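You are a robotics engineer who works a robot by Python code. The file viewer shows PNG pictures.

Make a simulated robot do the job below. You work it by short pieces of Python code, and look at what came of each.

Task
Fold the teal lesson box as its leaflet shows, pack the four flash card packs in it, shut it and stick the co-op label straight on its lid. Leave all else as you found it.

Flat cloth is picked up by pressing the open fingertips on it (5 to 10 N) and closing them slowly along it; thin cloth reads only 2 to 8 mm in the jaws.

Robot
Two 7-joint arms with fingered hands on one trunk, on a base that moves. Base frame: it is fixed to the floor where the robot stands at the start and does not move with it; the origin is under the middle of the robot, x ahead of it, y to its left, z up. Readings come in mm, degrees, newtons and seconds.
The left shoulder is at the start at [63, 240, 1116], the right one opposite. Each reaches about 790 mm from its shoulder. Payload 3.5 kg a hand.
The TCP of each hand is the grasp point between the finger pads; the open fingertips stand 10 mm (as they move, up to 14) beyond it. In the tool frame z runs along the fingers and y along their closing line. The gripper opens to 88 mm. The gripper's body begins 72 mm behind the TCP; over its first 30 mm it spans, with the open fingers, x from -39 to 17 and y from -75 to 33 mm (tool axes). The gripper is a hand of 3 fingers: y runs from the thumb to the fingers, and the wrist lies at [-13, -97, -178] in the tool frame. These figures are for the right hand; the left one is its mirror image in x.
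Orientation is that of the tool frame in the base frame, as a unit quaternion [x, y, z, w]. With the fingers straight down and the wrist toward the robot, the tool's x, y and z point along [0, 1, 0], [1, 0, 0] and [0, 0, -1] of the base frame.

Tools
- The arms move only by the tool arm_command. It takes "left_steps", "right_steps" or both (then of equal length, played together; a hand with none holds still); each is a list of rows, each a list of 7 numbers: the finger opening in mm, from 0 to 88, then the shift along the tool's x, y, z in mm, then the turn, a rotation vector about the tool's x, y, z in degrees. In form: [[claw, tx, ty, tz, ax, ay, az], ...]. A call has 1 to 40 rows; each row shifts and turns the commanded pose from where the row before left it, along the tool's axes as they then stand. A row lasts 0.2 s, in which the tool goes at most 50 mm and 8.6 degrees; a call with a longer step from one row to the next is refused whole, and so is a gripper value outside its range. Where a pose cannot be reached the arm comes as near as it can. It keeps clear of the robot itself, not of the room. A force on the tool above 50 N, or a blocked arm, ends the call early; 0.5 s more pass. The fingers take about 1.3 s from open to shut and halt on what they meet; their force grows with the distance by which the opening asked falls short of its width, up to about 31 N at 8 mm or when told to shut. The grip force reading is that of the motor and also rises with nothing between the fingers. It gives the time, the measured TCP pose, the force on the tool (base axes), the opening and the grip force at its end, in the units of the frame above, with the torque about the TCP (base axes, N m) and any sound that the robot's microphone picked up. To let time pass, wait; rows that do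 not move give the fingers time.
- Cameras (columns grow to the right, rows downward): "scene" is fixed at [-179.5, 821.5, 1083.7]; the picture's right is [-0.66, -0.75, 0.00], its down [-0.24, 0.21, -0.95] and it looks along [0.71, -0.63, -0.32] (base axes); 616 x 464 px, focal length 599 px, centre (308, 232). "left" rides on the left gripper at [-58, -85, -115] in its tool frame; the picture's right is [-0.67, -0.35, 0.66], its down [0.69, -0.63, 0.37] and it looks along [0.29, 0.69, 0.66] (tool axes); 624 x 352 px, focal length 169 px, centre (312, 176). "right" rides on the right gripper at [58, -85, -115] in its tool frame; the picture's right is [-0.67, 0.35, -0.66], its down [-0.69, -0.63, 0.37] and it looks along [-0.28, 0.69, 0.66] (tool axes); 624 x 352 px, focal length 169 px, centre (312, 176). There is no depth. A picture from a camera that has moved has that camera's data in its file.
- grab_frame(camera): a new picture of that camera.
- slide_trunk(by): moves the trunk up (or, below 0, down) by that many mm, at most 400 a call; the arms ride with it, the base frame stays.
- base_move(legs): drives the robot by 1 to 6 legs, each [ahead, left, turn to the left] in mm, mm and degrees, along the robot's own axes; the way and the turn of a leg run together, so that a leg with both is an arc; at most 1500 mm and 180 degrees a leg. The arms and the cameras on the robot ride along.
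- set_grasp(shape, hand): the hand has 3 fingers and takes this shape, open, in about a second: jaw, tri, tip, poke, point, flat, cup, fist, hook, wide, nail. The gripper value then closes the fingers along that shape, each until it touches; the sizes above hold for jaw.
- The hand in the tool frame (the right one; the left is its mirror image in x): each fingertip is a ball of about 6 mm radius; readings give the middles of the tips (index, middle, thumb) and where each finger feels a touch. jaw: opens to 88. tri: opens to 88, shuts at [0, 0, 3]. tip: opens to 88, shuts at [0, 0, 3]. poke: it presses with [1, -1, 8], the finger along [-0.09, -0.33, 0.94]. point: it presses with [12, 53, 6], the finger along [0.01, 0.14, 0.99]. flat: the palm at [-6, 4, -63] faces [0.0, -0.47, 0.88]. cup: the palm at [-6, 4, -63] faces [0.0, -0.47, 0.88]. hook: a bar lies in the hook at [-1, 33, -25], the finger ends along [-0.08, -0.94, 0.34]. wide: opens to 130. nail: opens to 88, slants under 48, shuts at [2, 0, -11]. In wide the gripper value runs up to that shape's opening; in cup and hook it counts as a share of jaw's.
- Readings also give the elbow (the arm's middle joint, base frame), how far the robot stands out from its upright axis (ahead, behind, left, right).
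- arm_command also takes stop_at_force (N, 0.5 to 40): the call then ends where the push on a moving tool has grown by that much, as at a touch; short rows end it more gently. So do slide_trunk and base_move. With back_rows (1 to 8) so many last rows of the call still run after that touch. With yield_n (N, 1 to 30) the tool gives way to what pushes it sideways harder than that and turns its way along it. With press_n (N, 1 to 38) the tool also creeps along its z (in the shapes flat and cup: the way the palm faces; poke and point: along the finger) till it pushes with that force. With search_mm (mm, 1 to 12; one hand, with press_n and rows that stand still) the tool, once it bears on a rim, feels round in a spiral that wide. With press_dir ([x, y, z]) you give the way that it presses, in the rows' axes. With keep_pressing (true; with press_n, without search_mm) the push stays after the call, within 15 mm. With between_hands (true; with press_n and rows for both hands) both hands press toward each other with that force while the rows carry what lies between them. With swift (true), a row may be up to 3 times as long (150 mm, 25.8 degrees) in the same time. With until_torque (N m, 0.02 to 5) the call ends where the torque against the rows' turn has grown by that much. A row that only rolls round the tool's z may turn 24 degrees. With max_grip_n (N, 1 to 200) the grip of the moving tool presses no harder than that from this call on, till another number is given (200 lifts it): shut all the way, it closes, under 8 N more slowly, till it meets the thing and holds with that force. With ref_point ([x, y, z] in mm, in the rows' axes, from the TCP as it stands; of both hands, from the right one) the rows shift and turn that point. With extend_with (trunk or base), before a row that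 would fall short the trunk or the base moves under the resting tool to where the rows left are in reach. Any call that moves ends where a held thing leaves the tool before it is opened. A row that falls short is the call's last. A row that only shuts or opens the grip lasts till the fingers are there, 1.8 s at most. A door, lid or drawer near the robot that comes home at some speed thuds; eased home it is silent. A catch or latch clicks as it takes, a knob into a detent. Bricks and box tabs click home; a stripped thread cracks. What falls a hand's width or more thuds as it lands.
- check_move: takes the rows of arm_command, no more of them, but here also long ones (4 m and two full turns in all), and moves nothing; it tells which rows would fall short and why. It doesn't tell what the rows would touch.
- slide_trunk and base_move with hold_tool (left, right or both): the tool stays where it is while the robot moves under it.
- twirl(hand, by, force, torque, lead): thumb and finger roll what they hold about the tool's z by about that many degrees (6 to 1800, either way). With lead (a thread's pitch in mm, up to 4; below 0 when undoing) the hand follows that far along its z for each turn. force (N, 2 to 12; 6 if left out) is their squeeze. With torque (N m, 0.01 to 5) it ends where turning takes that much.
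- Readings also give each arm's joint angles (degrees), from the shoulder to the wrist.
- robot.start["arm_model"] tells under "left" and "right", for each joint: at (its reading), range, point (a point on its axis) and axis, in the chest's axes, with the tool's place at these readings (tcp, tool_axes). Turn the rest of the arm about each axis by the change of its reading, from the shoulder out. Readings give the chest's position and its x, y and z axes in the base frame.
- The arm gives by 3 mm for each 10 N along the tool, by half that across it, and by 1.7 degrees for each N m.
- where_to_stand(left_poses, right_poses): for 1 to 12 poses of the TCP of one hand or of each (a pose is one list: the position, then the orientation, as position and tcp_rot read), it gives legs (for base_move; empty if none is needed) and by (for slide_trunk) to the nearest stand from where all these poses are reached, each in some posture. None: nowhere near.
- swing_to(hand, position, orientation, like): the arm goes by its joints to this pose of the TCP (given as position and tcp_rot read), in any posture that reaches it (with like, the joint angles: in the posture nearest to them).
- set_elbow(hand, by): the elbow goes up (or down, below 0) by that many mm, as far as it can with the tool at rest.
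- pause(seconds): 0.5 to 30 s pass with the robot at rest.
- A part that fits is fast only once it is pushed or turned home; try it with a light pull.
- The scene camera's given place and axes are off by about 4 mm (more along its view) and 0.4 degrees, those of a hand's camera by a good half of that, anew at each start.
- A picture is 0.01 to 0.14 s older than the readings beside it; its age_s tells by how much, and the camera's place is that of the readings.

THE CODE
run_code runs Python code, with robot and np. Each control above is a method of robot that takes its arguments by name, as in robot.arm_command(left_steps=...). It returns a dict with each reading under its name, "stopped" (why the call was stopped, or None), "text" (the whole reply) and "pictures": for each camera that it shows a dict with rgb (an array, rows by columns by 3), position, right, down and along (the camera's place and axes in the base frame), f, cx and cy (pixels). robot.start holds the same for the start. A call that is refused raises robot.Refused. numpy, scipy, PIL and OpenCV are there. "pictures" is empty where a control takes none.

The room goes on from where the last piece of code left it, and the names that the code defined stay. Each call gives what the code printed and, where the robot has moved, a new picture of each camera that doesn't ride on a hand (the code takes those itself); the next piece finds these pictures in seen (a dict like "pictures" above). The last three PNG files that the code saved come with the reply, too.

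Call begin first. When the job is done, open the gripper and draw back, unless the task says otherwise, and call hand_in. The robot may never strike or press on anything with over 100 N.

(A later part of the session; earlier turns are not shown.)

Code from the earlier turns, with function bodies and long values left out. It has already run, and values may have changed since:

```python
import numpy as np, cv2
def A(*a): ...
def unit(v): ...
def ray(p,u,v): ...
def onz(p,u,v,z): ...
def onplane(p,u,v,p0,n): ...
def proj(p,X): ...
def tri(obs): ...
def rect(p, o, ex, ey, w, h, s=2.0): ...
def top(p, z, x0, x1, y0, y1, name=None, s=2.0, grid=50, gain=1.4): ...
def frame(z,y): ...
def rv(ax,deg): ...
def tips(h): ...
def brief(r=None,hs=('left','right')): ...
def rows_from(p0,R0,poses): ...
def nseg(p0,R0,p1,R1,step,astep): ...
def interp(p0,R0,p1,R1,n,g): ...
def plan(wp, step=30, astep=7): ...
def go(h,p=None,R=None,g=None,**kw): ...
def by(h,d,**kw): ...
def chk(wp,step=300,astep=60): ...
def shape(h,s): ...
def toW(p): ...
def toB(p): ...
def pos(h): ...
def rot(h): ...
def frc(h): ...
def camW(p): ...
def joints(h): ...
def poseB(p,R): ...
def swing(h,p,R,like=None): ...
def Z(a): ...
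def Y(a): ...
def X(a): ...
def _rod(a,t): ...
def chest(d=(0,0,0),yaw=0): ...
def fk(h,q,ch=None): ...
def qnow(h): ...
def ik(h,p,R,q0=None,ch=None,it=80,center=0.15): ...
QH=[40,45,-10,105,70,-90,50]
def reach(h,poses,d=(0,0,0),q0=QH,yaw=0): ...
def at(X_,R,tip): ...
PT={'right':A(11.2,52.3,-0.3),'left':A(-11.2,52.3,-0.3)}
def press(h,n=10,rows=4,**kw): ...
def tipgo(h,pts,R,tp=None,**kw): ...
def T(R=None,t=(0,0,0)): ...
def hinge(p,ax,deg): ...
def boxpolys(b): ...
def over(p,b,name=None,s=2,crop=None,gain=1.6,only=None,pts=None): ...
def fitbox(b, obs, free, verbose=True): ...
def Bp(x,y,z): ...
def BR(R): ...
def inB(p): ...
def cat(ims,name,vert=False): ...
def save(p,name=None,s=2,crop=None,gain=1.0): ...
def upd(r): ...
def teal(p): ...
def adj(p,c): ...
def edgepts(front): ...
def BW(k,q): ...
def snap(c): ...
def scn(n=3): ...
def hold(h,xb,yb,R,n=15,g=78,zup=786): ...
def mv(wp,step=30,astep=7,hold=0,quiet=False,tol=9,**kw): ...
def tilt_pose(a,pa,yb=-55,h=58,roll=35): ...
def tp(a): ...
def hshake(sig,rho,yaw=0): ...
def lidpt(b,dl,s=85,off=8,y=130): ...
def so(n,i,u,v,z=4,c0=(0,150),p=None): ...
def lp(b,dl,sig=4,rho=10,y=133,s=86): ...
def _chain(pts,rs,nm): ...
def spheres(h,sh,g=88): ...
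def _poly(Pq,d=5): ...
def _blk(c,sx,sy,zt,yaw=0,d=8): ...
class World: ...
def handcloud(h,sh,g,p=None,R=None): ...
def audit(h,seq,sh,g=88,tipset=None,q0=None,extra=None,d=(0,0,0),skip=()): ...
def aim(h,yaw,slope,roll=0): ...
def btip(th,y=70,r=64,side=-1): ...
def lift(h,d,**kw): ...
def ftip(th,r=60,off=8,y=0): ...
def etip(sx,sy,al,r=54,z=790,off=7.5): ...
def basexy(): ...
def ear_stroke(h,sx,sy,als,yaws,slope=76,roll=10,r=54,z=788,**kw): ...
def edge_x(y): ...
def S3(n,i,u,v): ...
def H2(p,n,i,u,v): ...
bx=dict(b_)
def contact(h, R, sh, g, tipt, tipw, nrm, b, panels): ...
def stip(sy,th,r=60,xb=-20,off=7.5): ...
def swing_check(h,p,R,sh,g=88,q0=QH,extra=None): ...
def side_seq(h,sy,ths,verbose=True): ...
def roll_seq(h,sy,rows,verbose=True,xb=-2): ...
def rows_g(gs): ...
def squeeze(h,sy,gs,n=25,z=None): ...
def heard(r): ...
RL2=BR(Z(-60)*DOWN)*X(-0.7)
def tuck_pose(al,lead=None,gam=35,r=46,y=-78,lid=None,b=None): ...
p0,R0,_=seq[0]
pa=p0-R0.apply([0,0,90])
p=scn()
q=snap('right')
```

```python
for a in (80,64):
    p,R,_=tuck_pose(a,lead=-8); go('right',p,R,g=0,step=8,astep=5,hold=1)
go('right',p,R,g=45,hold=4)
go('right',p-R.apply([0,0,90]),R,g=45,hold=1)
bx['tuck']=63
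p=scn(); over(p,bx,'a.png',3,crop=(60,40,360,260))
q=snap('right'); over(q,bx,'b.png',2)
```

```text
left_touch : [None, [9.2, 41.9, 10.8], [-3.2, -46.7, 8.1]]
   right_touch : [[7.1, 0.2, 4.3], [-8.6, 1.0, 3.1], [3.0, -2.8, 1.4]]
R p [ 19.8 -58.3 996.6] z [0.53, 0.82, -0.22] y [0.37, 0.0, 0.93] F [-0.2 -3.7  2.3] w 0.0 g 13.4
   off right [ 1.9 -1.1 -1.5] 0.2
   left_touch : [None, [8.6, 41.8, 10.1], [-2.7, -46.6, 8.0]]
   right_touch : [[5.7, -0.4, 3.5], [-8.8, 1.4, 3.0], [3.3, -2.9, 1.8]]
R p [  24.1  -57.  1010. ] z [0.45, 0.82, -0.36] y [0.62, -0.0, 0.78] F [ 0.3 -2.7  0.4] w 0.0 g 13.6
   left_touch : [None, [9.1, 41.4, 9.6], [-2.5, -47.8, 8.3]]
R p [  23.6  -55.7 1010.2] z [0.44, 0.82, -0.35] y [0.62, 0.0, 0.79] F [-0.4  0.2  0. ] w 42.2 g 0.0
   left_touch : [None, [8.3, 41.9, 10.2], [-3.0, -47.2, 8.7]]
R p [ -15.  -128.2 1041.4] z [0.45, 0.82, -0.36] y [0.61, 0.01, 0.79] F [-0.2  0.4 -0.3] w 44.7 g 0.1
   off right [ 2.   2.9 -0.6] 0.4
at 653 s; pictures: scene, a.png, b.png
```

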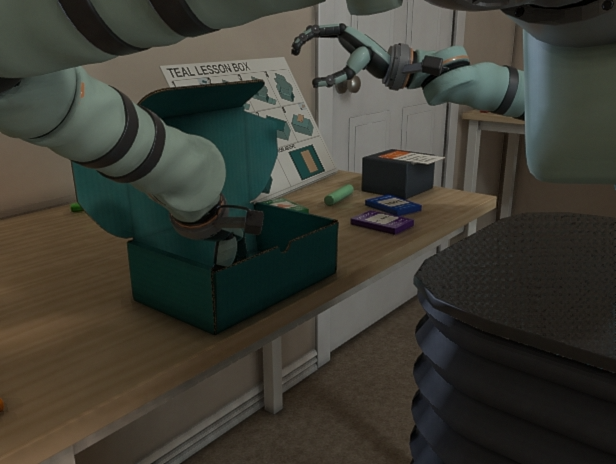

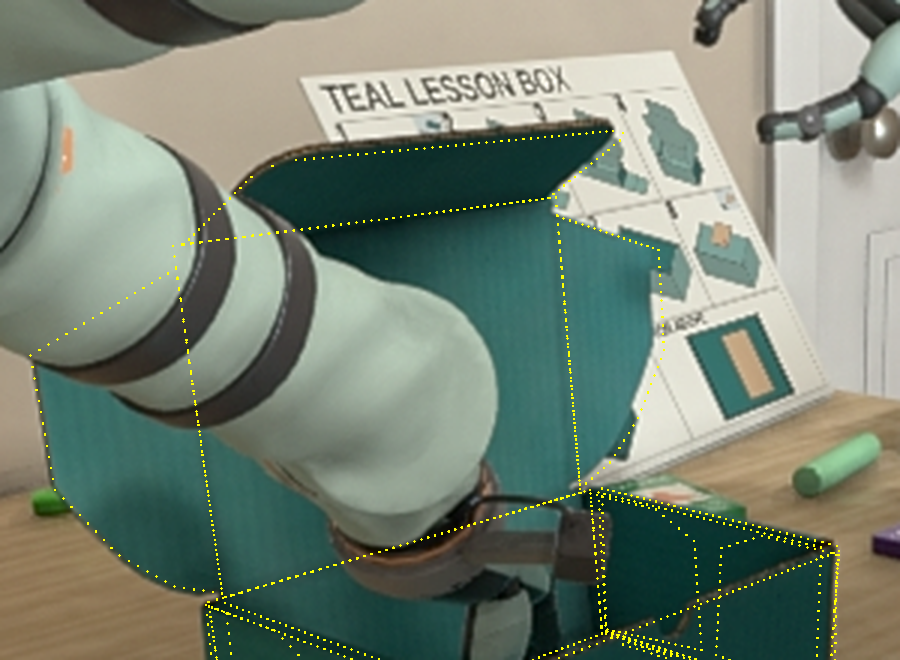

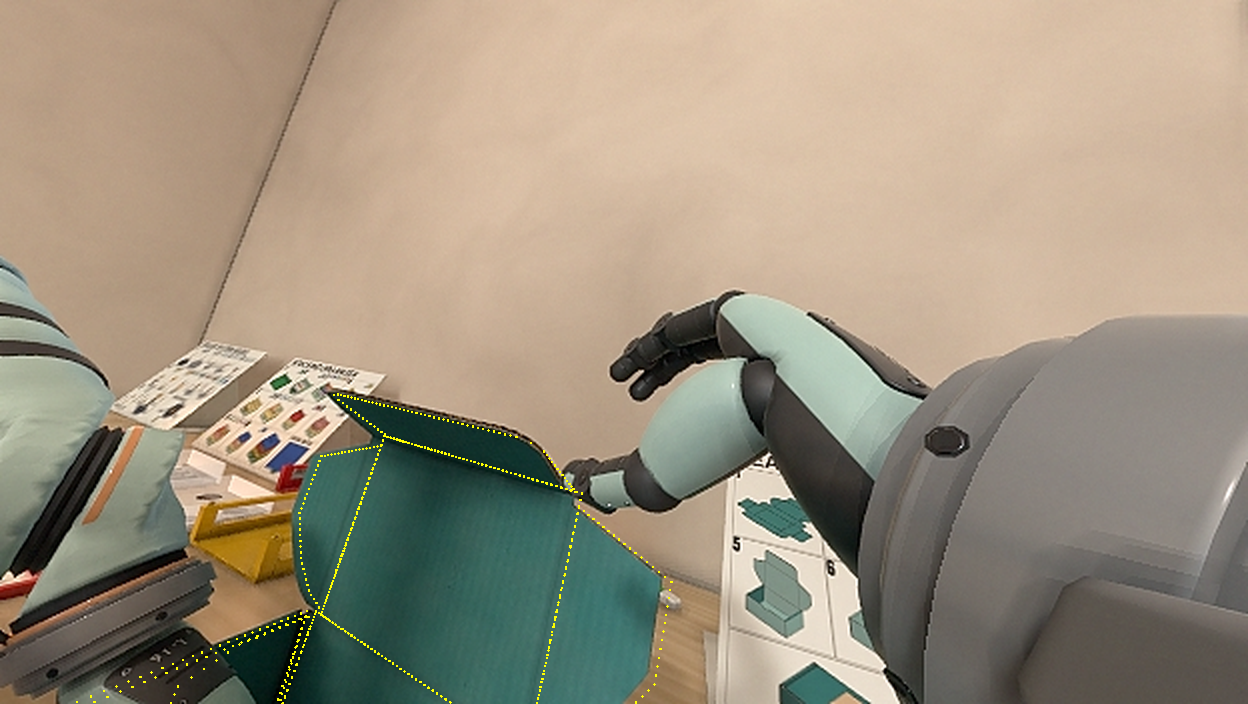

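```python
bx['tuck']=61
def dust_pt(sy,th,lid=0,r=50,s=60,off=7.5,b=None):
    b=bx['b'] if b is None else b
    c=A(74.5,0,761.5)+77*A(np.cos(np.radians(b)),0,np.sin(np.radians(b)))
    a=np.radians(b+lid); u=A(np.cos(a),0,np.sin(a)); n=A(-np.sin(a),0,np.cos(a))  # n: inner side of lid
    t=np.radians(th); w=A(0,sy,0)*np.cos(t)+n*np.sin(t); o=A(0,sy,0)*np.sin(t)-n*np.cos(t)
    q=c+s*u+A(0,sy*105.5,0)+r*w+off*o
    return Bp(*q), Bp(*(q+o))-Bp(*q)
def dust_seq(h,R,ths,lids,r=50,s=62):
    sy=-1 if h=='right' else 1; k='dr' if sy<0 else 'dl'; out=[]
    for th,l in zip(ths,lids):
        X_,o=dust_pt(sy,th,l,r,s); b={**bx,k:th,'lid':l}
        out.append((at(X_,R,PT[h]),R,b))
    return out
ths=[-15,0,20,45,70,90,110,124]; lids=[0,0,10,9,4,0,-2,-3]
for yaw,sl,ro in [(100,45,0),(95,35,0),(105,55,0),(90,45,0),(100,45,30),(100,45,-30)]:
    print(yaw,sl,ro)
    seq=dust_seq('right',aim('right',yaw,sl,ro),ths,lids)
    seq[0]=(seq[0][0],seq[0][1],bx)
    audit('right',seq,'point',88,q0=qnow('right'))
```

```text
100 45 0
[  96 -162  862] q [ 70  34 -65  23 -52 107  34] err 35 7 elbz 1049 (14.0, 'index', 'dr')
[  83 -166  862] q [ 70  34 -66  23 -53 110  32] err 28 6 elbz 1047 (2.0, 'index', 'dr')
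[  55 -166  862] q [ 68  33 -65  21 -57 115  28] err 12 2 elbz 1039 (2.0, 'index', 'dr')
[  36 -157  860] q [ 67  32 -65  22 -58 117  27] err 0 0 elbz 1031 (2.0, 'index', 'dr')
[  27 -141  863] q [ 64  37 -63  37 -53 105  36] err 0 0 elbz 1028 (2.0, 'index', 'dr')
[  26 -124  866] q [ 64  37 -63  41 -52 100  40] err 0 0 elbz 1028 (2.0, 'index', 'dr')
[  28 -106  868] q [ 64  35 -62  41 -51  98  41] err 0 0 elbz 1027 (2.0, 'index', 'dr')
[ 33 -95 868] q [ 66  33 -63  38 -51  99  41] err 0 0 elbz 1028 (2.0, 'index', 'dr')
95 35 0
[  92 -157  856] q [ 65  32 -58  22 -49 108  32] err 36 7 elbz 1027 (14.0, 'index', 'dr')
[  79 -161  857] q [ 65  32 -58  22 -50 110  31] err 29 6 elbz 1024 (2.0, 'index', 'dr')
[  51 -160  856] q [ 63  32 -58  22 -52 114  28] err 12 3 elbz 1015 (2.0, 'index', 'dr')
[  32 -152  854] q [ 63  29 -60  19 -54 119  23] err 0 0 elbz 1009 (2.0, 'index', 'dr')
[  23 -135  857] q [ 59  35 -58  36 -48 105  33] err 0 0 elbz 1003 (2.0, 'index', 'dr')
[  22 -118  861] q [ 58  35 -57  40 -46 100  36] err 0 0 elbz 1002 (2.0, 'index', 'dr')
[  24 -101  862] q [ 59  34 -57  40 -45  98  38] err 0 0 elbz 1001 (2.0, 'index', 'dr')
[ 29 -89 862] q [ 60  31 -58  38 -46  98  38] err 0 0 elbz 1002 (2.0, 'index', 'dr')
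105 55 0
[ 100 -167  869] q [ 75  34 -72  24 -55 107  35] err 33 8 elbz 1071 (14.0, 'index', 'dr')
[  88 -170  869] q [ 75  35 -73  24 -56 109  33] err 26 6 elbz 1069 (2.0, 'index', 'dr')
[  59 -170  869] q [ 74  33 -72  20 -61 117  28] err 11 2 elbz 1062 (2.0, 'index', 'dr')
[  40 -161  867] q [ 72  33 -70  24 -63 116  29] err 0 0 elbz 1054 (2.0, 'index', 'dr')
[  31 -145  870] q [ 70  38 -68  38 -59 105  38] err 0 0 elbz 1054 (2.0, 'index', 'dr')
[  30 -128  873] q [ 70  38 -68  41 -57 101  42] err 0 0 elbz 1054 (2.0, 'index', 'dr')
[  33 -110  875] q [ 70  36 -68  41 -57 100  44] err 0 0 elbz 1054 (2.0, 'index', 'dr')
[ 38 -99 875] q [ 71  33 -68  37 -58 100  43] err 0 0 elbz 1054 (2.0, 'index', 'dr')
90 45 0
[  90 -165  862] q [ 68  32 -61  20 -51 104  36] err 13 2 elbz 1038 (13.0, 'index', 'dr')
[  77 -169  862] q [ 68  30 -62  15 -54 110  31] err 4 1 elbz 1035 (1.0, 'index', 'dr')
[  49 -168  862] q [ 60  41 -58  40 -49  95  42] err 0 0 elbz 1024 (2.0, 'index', 'dr')
[  30 -160  860] q [ 57  45 -57  51 -46  87  47] err 0 0 elbz 1020 (2.0, 'index', 'dr')
[  21 -143  863] q [ 55  46 -57  58 -45  81  50] err 0 0 elbz 1018 (2.0, 'index', 'dr')
[  19 -127  866] q [ 55  45 -57  60 -44  78  53] err 0 0 elbz 1017 (2.0, 'index', 'dr')
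[  22 -109  868] q [ 56  44 -57  61 -44  76  54] err 0 0 elbz 1016 (2.0, 'index', 'dr')
[ 27 -97 868] q [ 57  42 -57  59 -44  75  55] err 0 0 elbz 1015 (2.0, 'index', 'dr')
100 45 30
[  68 -166  863] q [ 62  41 -61  40 -43  84  69] err 0 0 elbz 1029 (8.0, 'thumb', 'dr')
[  56 -170  863] q [ 59  44 -59  47 -42  80  72] err 0 0 elbz 1027 (1.0, 'index', 'dr')
[  27 -170  863] q [ 55  50 -59  60 -39  72  75] err 0 0 elbz 1027 (2.0, 'index', 'dr')
[   9 -161  861] q [ 52  53 -59  68 -36  67  77] err 0 0 elbz 1028 (2.0, 'index', 'dr')
[  -1 -145  864] q [ 52  54 -61  73 -34  61  78] err 0 0 elbz 1030 (2.0, 'index', 'dr')
[  -2 -128  867] q [ 53  54 -62  75 -32  58  80] err 0 0 elbz 1032 (2.0, 'index', 'dr')
[   1 -110  869] q [ 55  52 -64  75 -31  55  81] err 0 0 elbz 1033 (2.0, 'index', 'dr')
[  6 -99 869] q [ 56  51 -64  74 -31  54  81] err 0 0 elbz 1032 (2.0, 'index', 'dr')
100 45 -30
[ 118 -149  870] q [ 81  25 -73   5 -65 130  -5] err 73 15 elbz 1084 (14.0, 'index', 'dr')
[ 106 -153  871] q [ 81  25 -76   5 -65 133  -7] err 65 14 elbz 1081 (2.0, 'index', 'dr')
[  77 -153  871] q [ 79  24 -77   5 -67 137 -11] err 47 11 elbz 1071 (2.0, 'index', 'dr')
[  59 -144  869] q [ 78  23 -78   5 -69 140 -13] err 33 8 elbz 1064 (2.0, 'index', 'dr')
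[  49 -127  872] q [ 78  21 -78   5 -69 140 -13] err 25 6 elbz 1060 (2.0, 'index', 'dr')
[  48 -111  875] q [ 78  20 -78   5 -68 138 -11] err 23 5 elbz 1061 (2.0, 'index', 'dr')
[ 51 -93 877] q [ 79  18 -77   5 -67 136  -8] err 23 5 elbz 1062 (2.0, 'index', 'dr')
[ 56 -82 877] q [ 80  18 -77   5 -65 133  -6] err 26 6 elbz 1064 (-4.0, 'middle', 'dr')
at 653 s; pictures: none, as the robot has not moved
```

```python
print(qnow('right'))
for yaw,sl,ro,q0 in [(90,45,20,qnow('right')),(90,45,20,QH),(90,60,20,QH),(85,65,10,QH)]:
    print(yaw,sl,ro)
    seq=dust_seq('right',aim('right',yaw,sl,ro),ths,lids)
    seq[0]=(seq[0][0],seq[0][1],bx)
    audit('right',seq,'point',88,q0=q0)
    audit('right',seq,'point',88,q0=q0,tipset=['index'])
```

```text
[ 22.9  53.7 -22.9 122.5  -1.6  -6.2  91.7]
90 45 20
[  71 -166  861] q [ 58  44 -58  48 -39  75  66] err 0 0 elbz 1022 (7.0, 'thumb', 'dr')
[  58 -169  862] q [ 55  46 -56  54 -39  72  68] err 0 0 elbz 1021 (-1.0, 'index', 'dr')
[  30 -169  861] q [ 51  52 -56  65 -36  66  70] err 0 0 elbz 1020 (2.0, 'index', 'dr')
[  11 -160  860] q [ 49  54 -56  72 -33  60  71] err 0 0 elbz 1021 (2.0, 'index', 'dr')
[   2 -144  863] q [ 49  55 -58  77 -31  56  73] err 0 0 elbz 1023 (2.0, 'index', 'dr')
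[   1 -127  866] q [ 50  54 -59  79 -29  52  74] err 0 0 elbz 1024 (2.0, 'index', 'dr')
[   3 -110  867] q [ 52  53 -61  79 -28  49  75] err 0 0 elbz 1024 (2.0, 'index', 'dr')
[  8 -98 868] q [ 53  51 -62  78 -28  48  75] err 0 0 elbz 1024 (2.0, 'index', 'dr')
Traceback (most recent call last):
  File "code100", line 7, in <module>
    audit('right',seq,'point',88,q0=q0,tipset=['index'])
    ~~~~~^^^^^^^^^^^^^^^^^^^^^^^^^^^^^^^^^^^^^^^^^^^^^^^
numpy._core._exceptions._UFuncNoLoopError: ufunc 'subtract' did not contain a loop with signature matching types (dtype('float64'), dtype('<U5')) -> None
at 653 s; pictures: none, as the robot has not moved
```

```python
RD=aim('right',98,45,22)
seq=dust_seq('right',RD,ths,lids); seq[0]=(seq[0][0],seq[0][1],bx)
pre=[(A(10,-240,1010),RD,bx),(seq[0][0]+A(0,-70,30),RD,bx)]
audit('right',pre+seq,'point',88,q0=qnow('right'))
chk({'right':[(s[0],s[1]) for s in pre+seq]})
go('right',pre[0][0],RD,g=88,quiet=True); shape('right','point')
go('right',pre[1][0],RD,quiet=True); go('right',seq[0][0],RD,hold=2,step=15)
print(inB(tips('right')), qnow('right'))
p=scn(); over(p,bx,'a.png',3,crop=(60,40,400,300))
q=snap('right'); over(q,bx,'b.png',2)
```

```text
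[  10 -240 1010] q [ 61  70 -56  74 -35  81  77] err 0 0 elbz 1112 (112.0, 'index', 'dr')
[  74 -236  891] q [ 69  36 -63  11 -55 116  46] err 1 0 elbz 1050 (45.0, 'index', 'dr')
[  74 -166  861] q [ 64  35 -59  27 -50  96  57] err 0 0 elbz 1028 (10.0, 'thumb', 'dr')
[  62 -170  862] q [ 61  40 -58  38 -47  90  61] err 0 0 elbz 1025 (1.0, 'index', 'dr')
[  33 -170  861] q [ 56  47 -57  54 -43  80  66] err 0 0 elbz 1022 (2.0, 'index', 'dr')
[  15 -161  860] q [ 53  50 -57  63 -40  74  68] err 0 0 elbz 1021 (2.0, 'index', 'dr')
[   5 -144  863] q [ 52  51 -58  68 -38  69  71] err 0 0 elbz 1022 (2.0, 'index', 'dr')
[   4 -128  866] q [ 53  51 -59  70 -37  65  73] err 0 0 elbz 1023 (2.0, 'index', 'dr')
[   7 -110  868] q [ 54  49 -60  70 -36  63  74] err 0 0 elbz 1022 (2.0, 'index', 'dr')
[ 12 -99 868] q [ 56  47 -61  69 -36  62  75] err 0 0 elbz 1021 (2.0, 'index', 'dr')
every row is in reach
right fingertips at the last pose, as now bent (base frame): [[487.0, 302.0, 887.0], [501.0, 302.0, 883.0], [483.0, 259.0, 849.0]]
   left_touch : [None, [9.3, 41.9, 10.2], [-2.7, -48.3, 6.9]]
R p [  73.5 -167.2  863.7] z [-0.1, 0.7, -0.71] y [0.28, 0.7, 0.66] F [-0.4 -0.  -0.3] w 0.0 g 0.2
   off right [-0.9 -0.9  2.4] 0.2
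[[ 103.7 -151.4  901.8]
 [ 110.3 -229.6  891.1]
 [  94.2 -186.7  901.5]] [ 63.5  38.8 -61.2  34.4 -44.6  91.1  59.6]
at 660 s; pictures: scene, a.png, b.png
```

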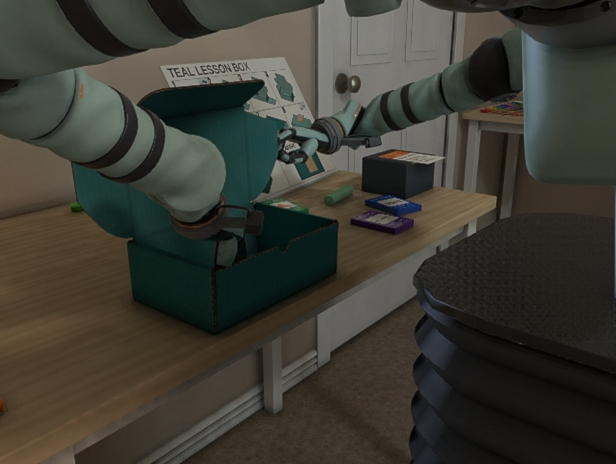

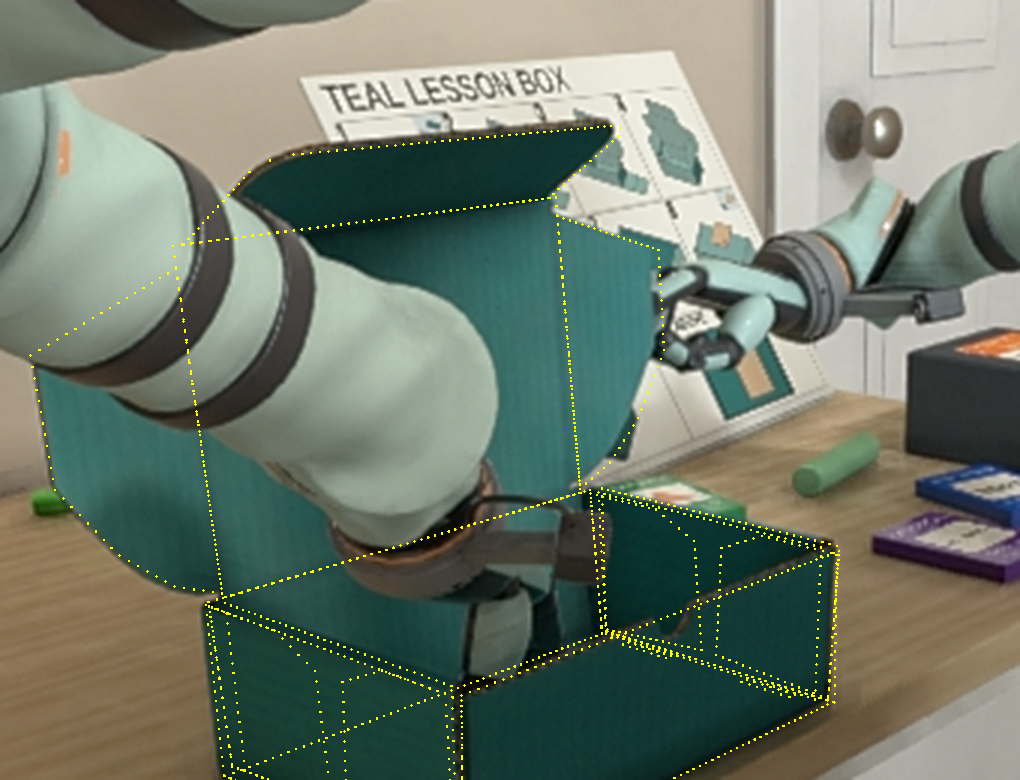

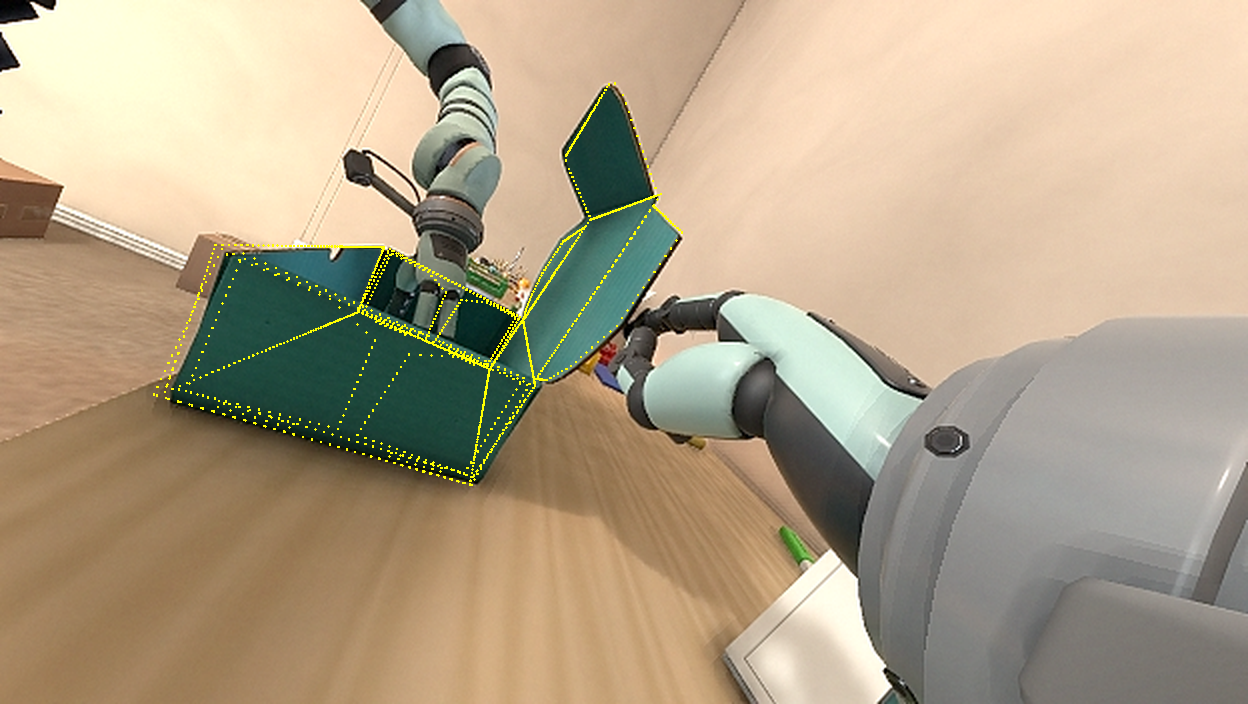

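```python
for s in seq[1:4]: go('right',s[0],RD,step=6,hold=1)
p=scn(); over(p,seq[3][2],'c.png',3,crop=(60,40,400,300))
for s in seq[4:6]: go('right',s[0],RD,step=6,hold=1)
p=scn(); over(p,seq[5][2],'a.png',3,crop=(60,40,400,300))
q=snap('right'); over(q,seq[5][2],'b.png',2)
```

```text
left_touch : [None, [9.7, 41.8, 9.9], [-2.6, -46.9, 7.7]]
   right_touch : [[17.6, 49.0, -14.1], None, None]
R p [  61.1 -169.   861.7] z [-0.1, 0.7, -0.71] y [0.28, 0.7, 0.65] F [ 0.6  1.2 -0.1] w 0.0 g 0.0
   left_touch : [None, [9.4, 41.8, 9.8], [-3.0, -47.1, 7.8]]
   right_touch : [[15.1, 51.0, 2.6], None, None]
R p [  34.2 -171.5  862.3] z [-0.1, 0.7, -0.71] y [0.27, 0.7, 0.66] F [1.3 0.1 0.7] w 0.0 g 0.1
   left_touch : [None, [9.1, 42.7, 10.2], [-3.3, -45.4, 9.1]]
   right_touch : [[14.4, 55.6, 5.8], None, None]
R p [  12.4 -159.8  858.1] z [-0.1, 0.7, -0.7] y [0.28, 0.7, 0.66] F [ 2.4 -1.5  0.9] w 80.7 g 0.1
   off right [-2.1  1.1 -1.9] 0.3
   left_touch : [None, [8.5, 41.9, 9.6], [-2.7, -46.1, 8.9]]
   right_touch : [[16.0, 57.1, 4.2], None, None]
R p [   4.3 -145.5  864.7] z [-0.1, 0.7, -0.71] y [0.28, 0.71, 0.65] F [ 0.7 -2.1  0.4] w 0.0 g 0.1
   left_touch : [None, [8.9, 42.2, 10.2], [-2.8, -44.5, 9.2]]
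   right_touch : [[16.3, 58.3, 3.9], None, None]
R p [   6.  -127.7  864.4] z [-0.1, 0.7, -0.7] y [0.27, 0.7, 0.66] F [-0.5 -1.7  1.4] w 0.0 g 0.1
   off right [ 1.9  0.1 -1.8] 0.5
at 666 s; pictures: scene, c.png, a.png, b.png
```

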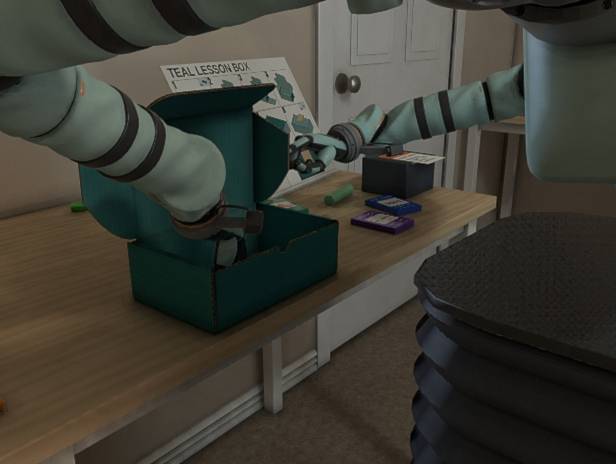

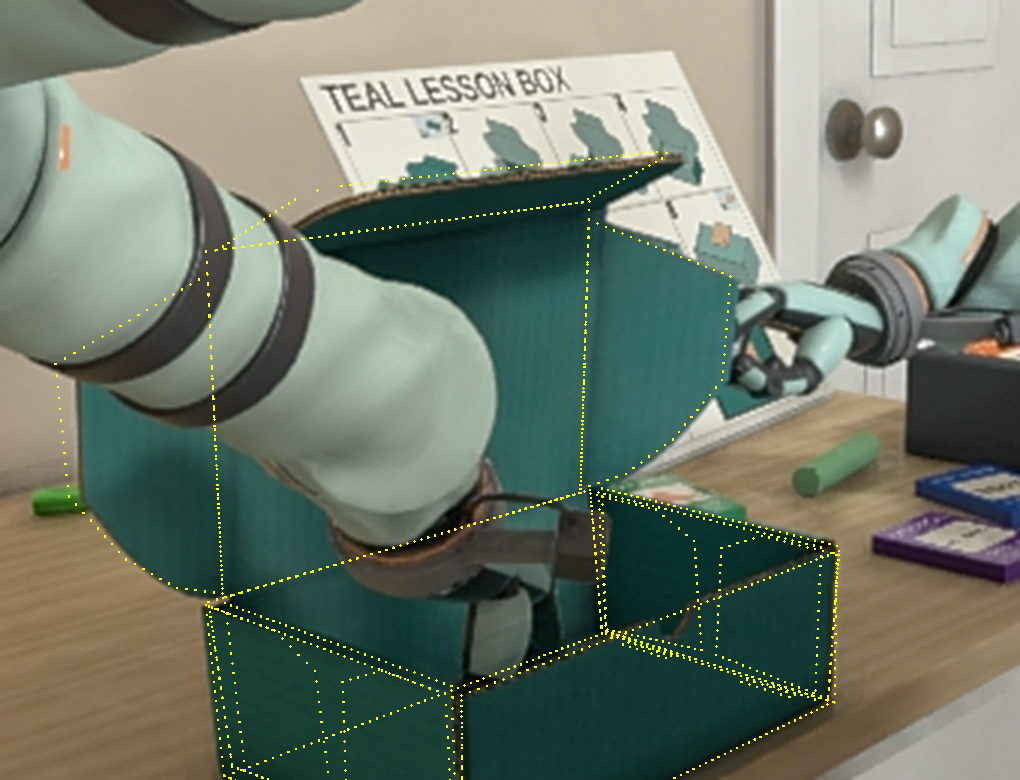

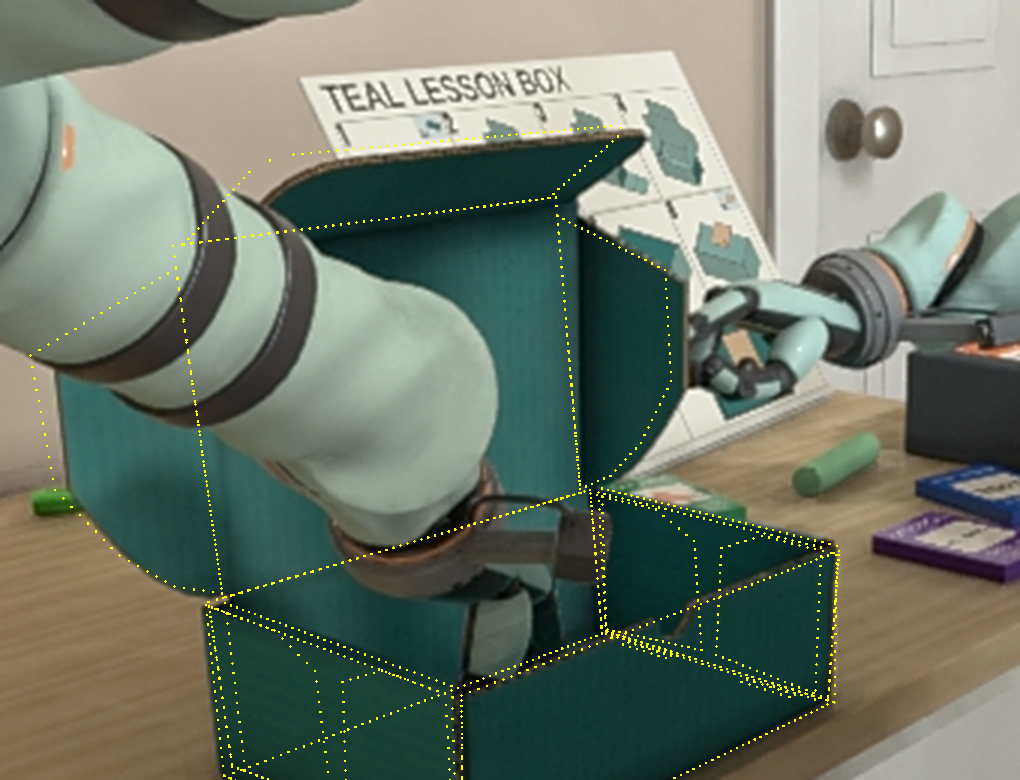

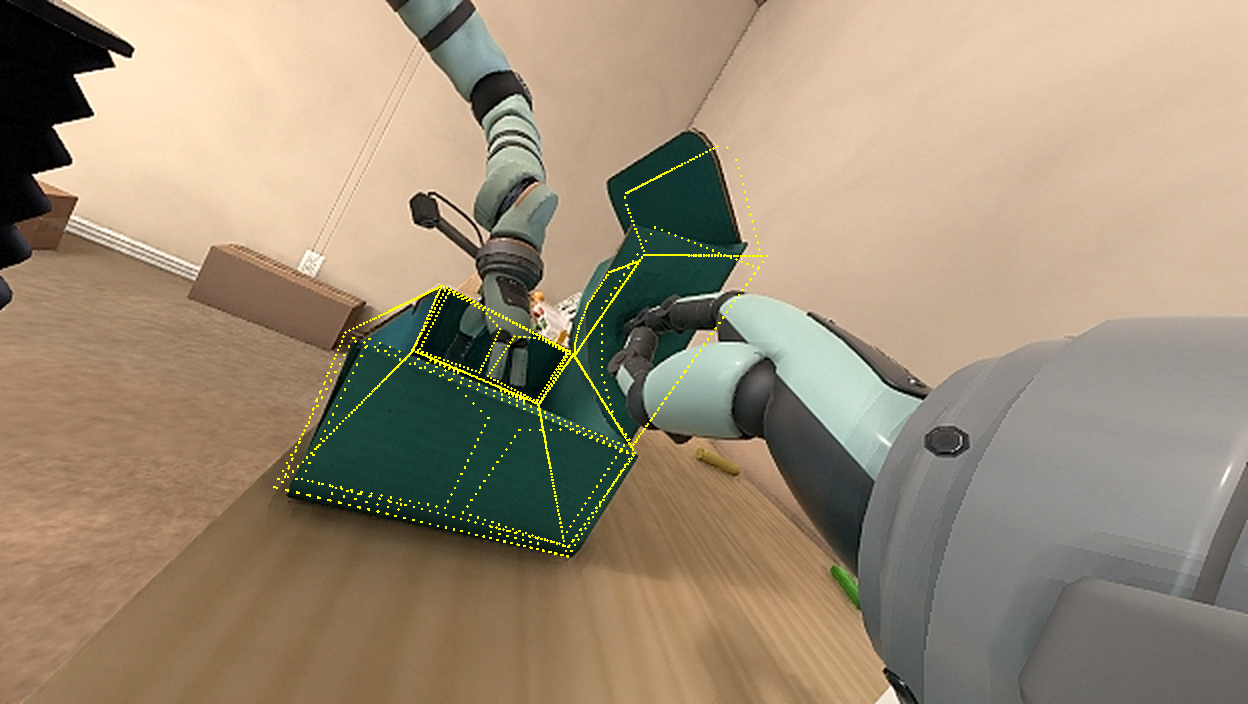

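```python
for th,l in [(105,2),(118,0)]:
    s=dust_seq('right',RD,[th],[l])[0]; go('right',s[0],RD,step=5,hold=2); print(inB(tips('right'))[0])
p=scn(); over(p,s[2],'a.png',4,crop=(120,60,350,260))
q=snap('right'); over(q,s[2],'b.png',2)
q2=snap('left'); over(q2,s[2],'c.png',2)
```

```text
left_touch : [None, [8.7, 41.7, 10.2], [-2.6, -45.0, 9.2]]
   right_touch : [[7.7, 56.0, 5.0], None, None]
R p [   2.  -114.9  865. ] z [-0.1, 0.7, -0.7] y [0.28, 0.7, 0.66] F [ 0.8 -1.8  0.4] w 0.0 g 0.0
[ 31.3 -99.7 901.1]
   left_touch : [None, [8.5, 41.9, 10.2], [-3.0, -44.8, 9.2]]
   right_touch : [[8.8, 57.8, 4.4], None, None]
R p [   5.4 -104.6  866.3] z [-0.1, 0.7, -0.71] y [0.28, 0.7, 0.65] F [-0.6 -2.3  0.1] w 0.0 g 0.1
[ 34.8 -89.9 903.2]
at 669 s; pictures: scene, a.png, b.png, c.png
```

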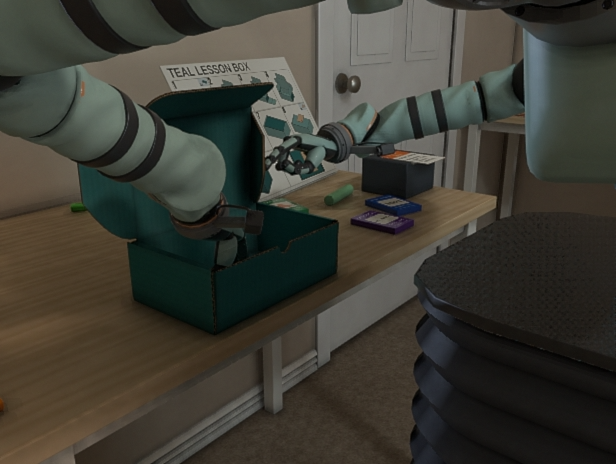

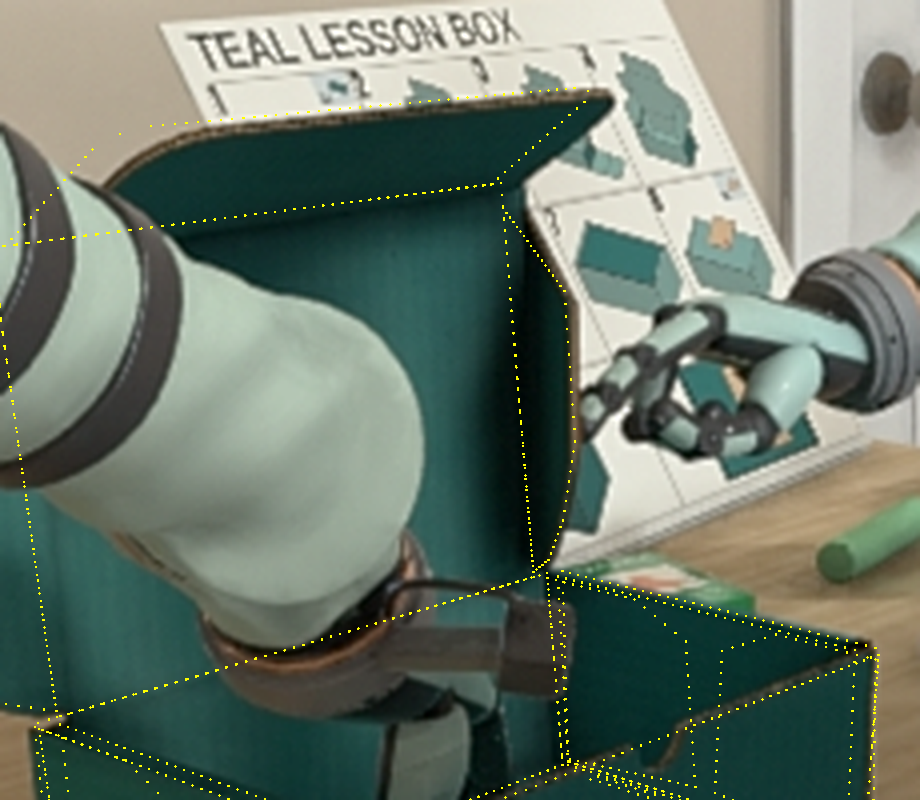

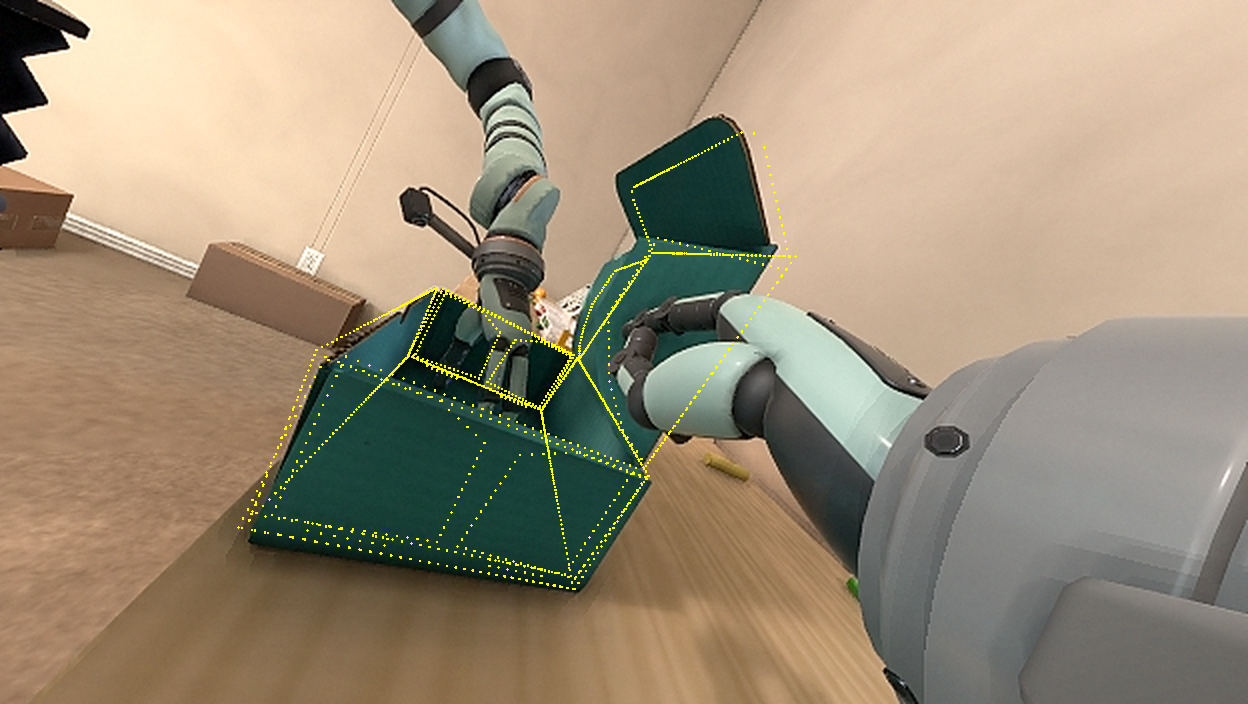

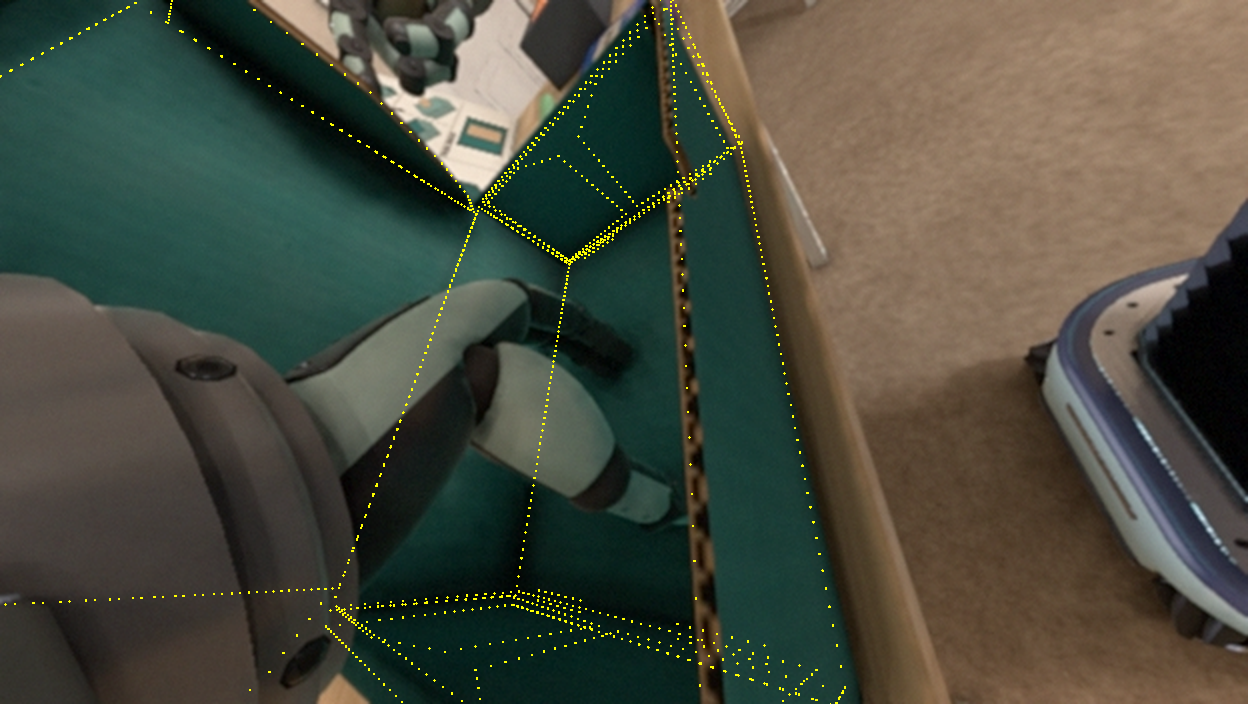

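```python
def flap_angle(h,lid,b=None):
    sy=-1 if h=='right' else 1; t=inB(tips(h))[0]
    b=bx['b'] if b is None else b
    c=A(74.5,0,761.5)+77*A(np.cos(np.radians(b)),0,np.sin(np.radians(b))); a=np.radians(b+lid); n=A(-np.sin(a),0,np.cos(a))
    u=(t-c)@n; v=sy*t[1]-105.5
    return round(np.degrees(np.arctan2(u,v))+np.degrees(np.arcsin(7.5/np.hypot(u,v))),1), round(np.hypot(u,v),1)
print(flap_angle('right',4.5))
s=dust_seq('right',RD,[124],[0])[0]; go('right',s[0],RD,step=4,hold=2); print(flap_angle('right',4))
for th,l in [(105,2),(85,2),(65,2)]:
    s=dust_seq('right',RD,[th],[l])[0]; go('right',s[0],RD,step=8,quiet=True)
go('right',pos('right')+A(-30,-30,20),RD,hold=2)
bx['dr']=86; bx['lid']=0
p=scn(); over(p,bx,'a.png',4,crop=(120,60,350,260))
q=snap('right'); over(q,bx,'b.png',2)
q2=snap('left'); over(q2,bx,'c.png',2)
```

```text
(np.float64(118.5), np.float64(47.1))
   left_touch : [None, [9.2, 42.1, 9.6], [-3.3, -45.5, 8.8]]
   right_touch : [[8.5, 58.4, 4.7], None, None]
R p [  7.7 -97.2 866.1] z [-0.1, 0.7, -0.71] y [0.28, 0.71, 0.65] F [-2.2 -2.1  1.3] w 80.6 g 0.2
(np.float64(128.7), np.float64(46.9))
   left_touch : [None, [8.6, 41.9, 9.9], [-2.8, -46.2, 8.9]]
R p [ -20.6 -177.4  883.8] z [-0.1, 0.7, -0.71] y [0.28, 0.7, 0.65] F [-0.7  0.7  0.2] w 80.6 g 0.1
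at 675 s; pictures: scene, a.png, b.png, c.png
```

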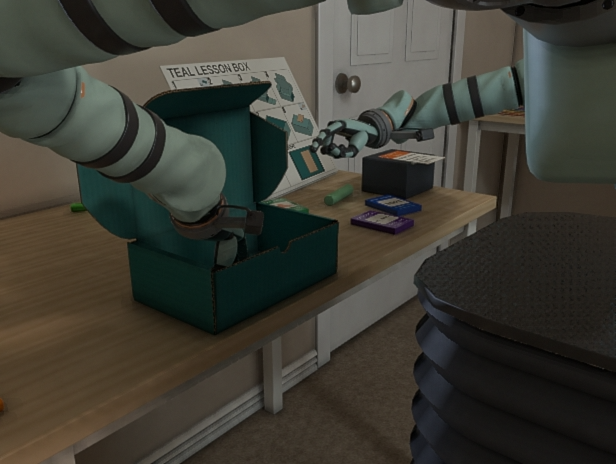

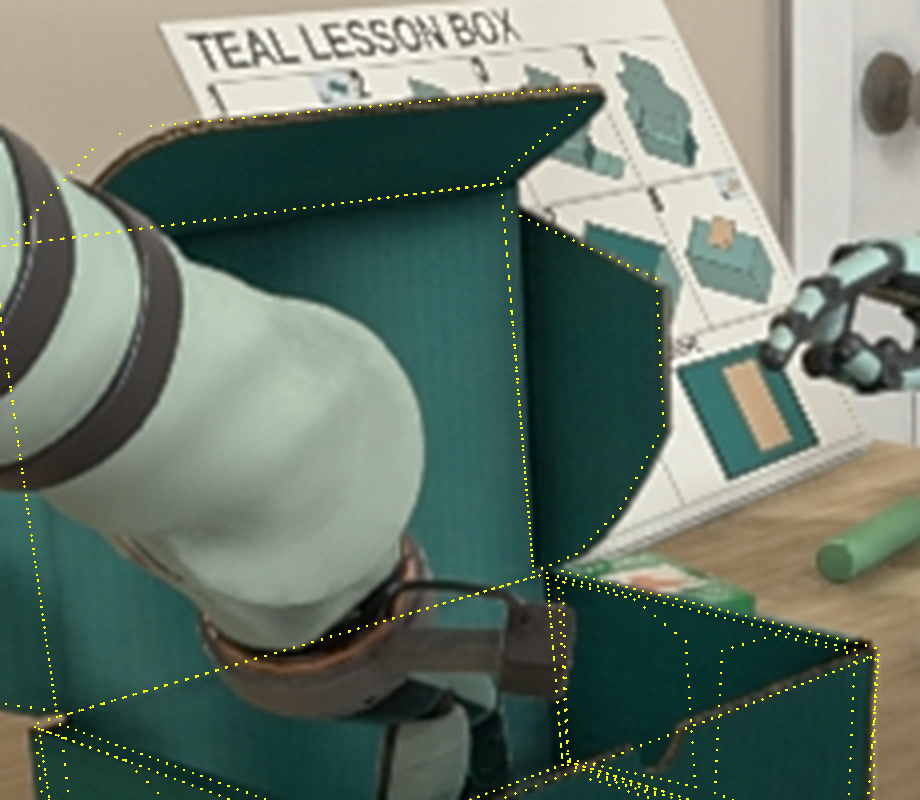

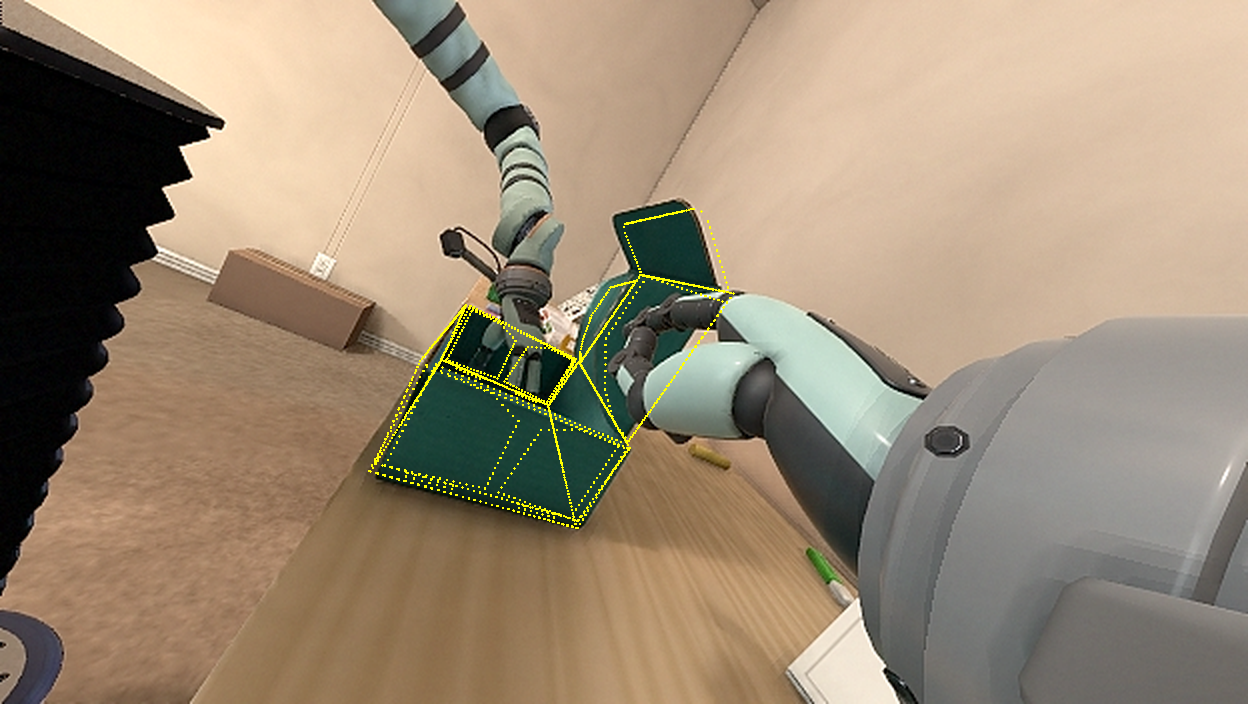

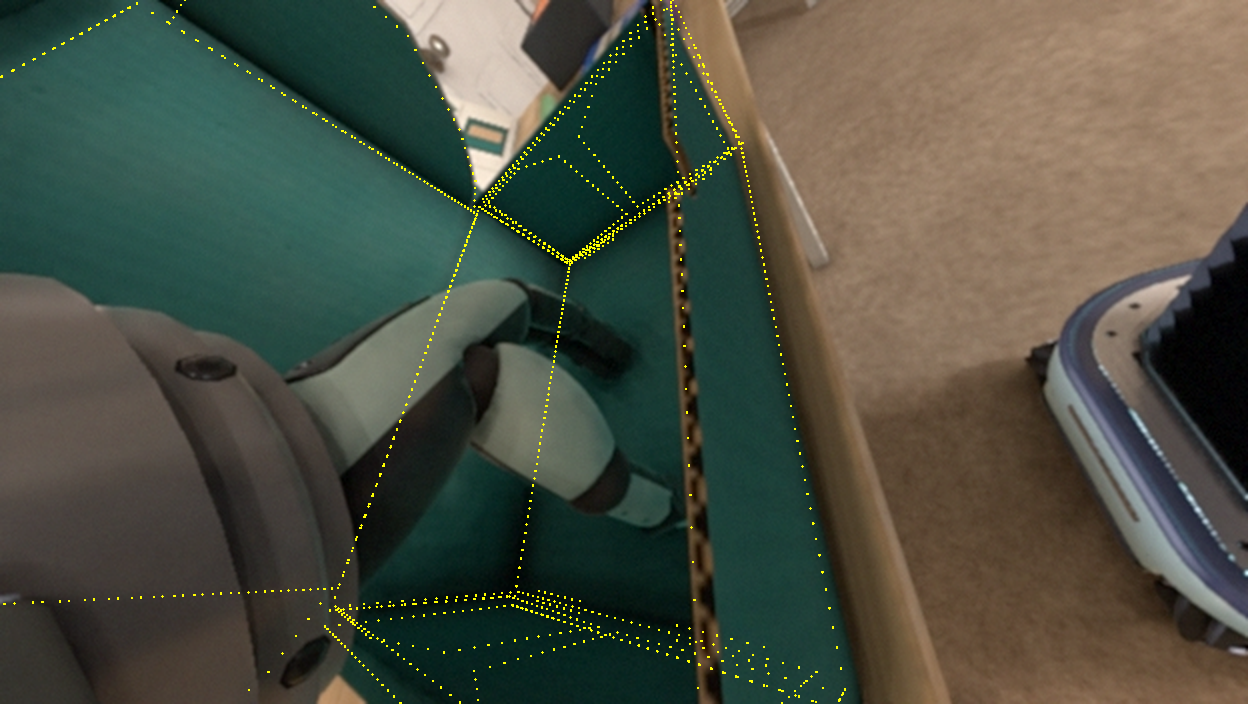

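```python
bx['lid']=3; bx['dr']=88
lift('left',160)
go('left',A(-80,230,960),RL2,quiet=True)
RR2=aim('right',60,90,0)
go('right',A(-70,-200,950),aim('right',80,70,10),quiet=True); shape('right','jaw')
go('right',Bp(-30,-60,940),aim('right',30,75,0),g=70,hold=2)
q=snap('right'); print(inB(A(q['position']))); over(q,bx,'b.png',2)
p=scn(); over(p,bx,'a.png',3,crop=(60,40,400,350))
```

```text
R p [-58.6 -36.7 943.8] z [0.22, 0.13, -0.97] y [0.84, 0.49, 0.26] F [ 0.3 -0.5  0.3] w 68.8 g 0.1
   off right [-1.9  0.5  3.8] 0.2
[-159.8  -63.4 1033.1]
at 684 s; pictures: scene, b.png, a.png
```

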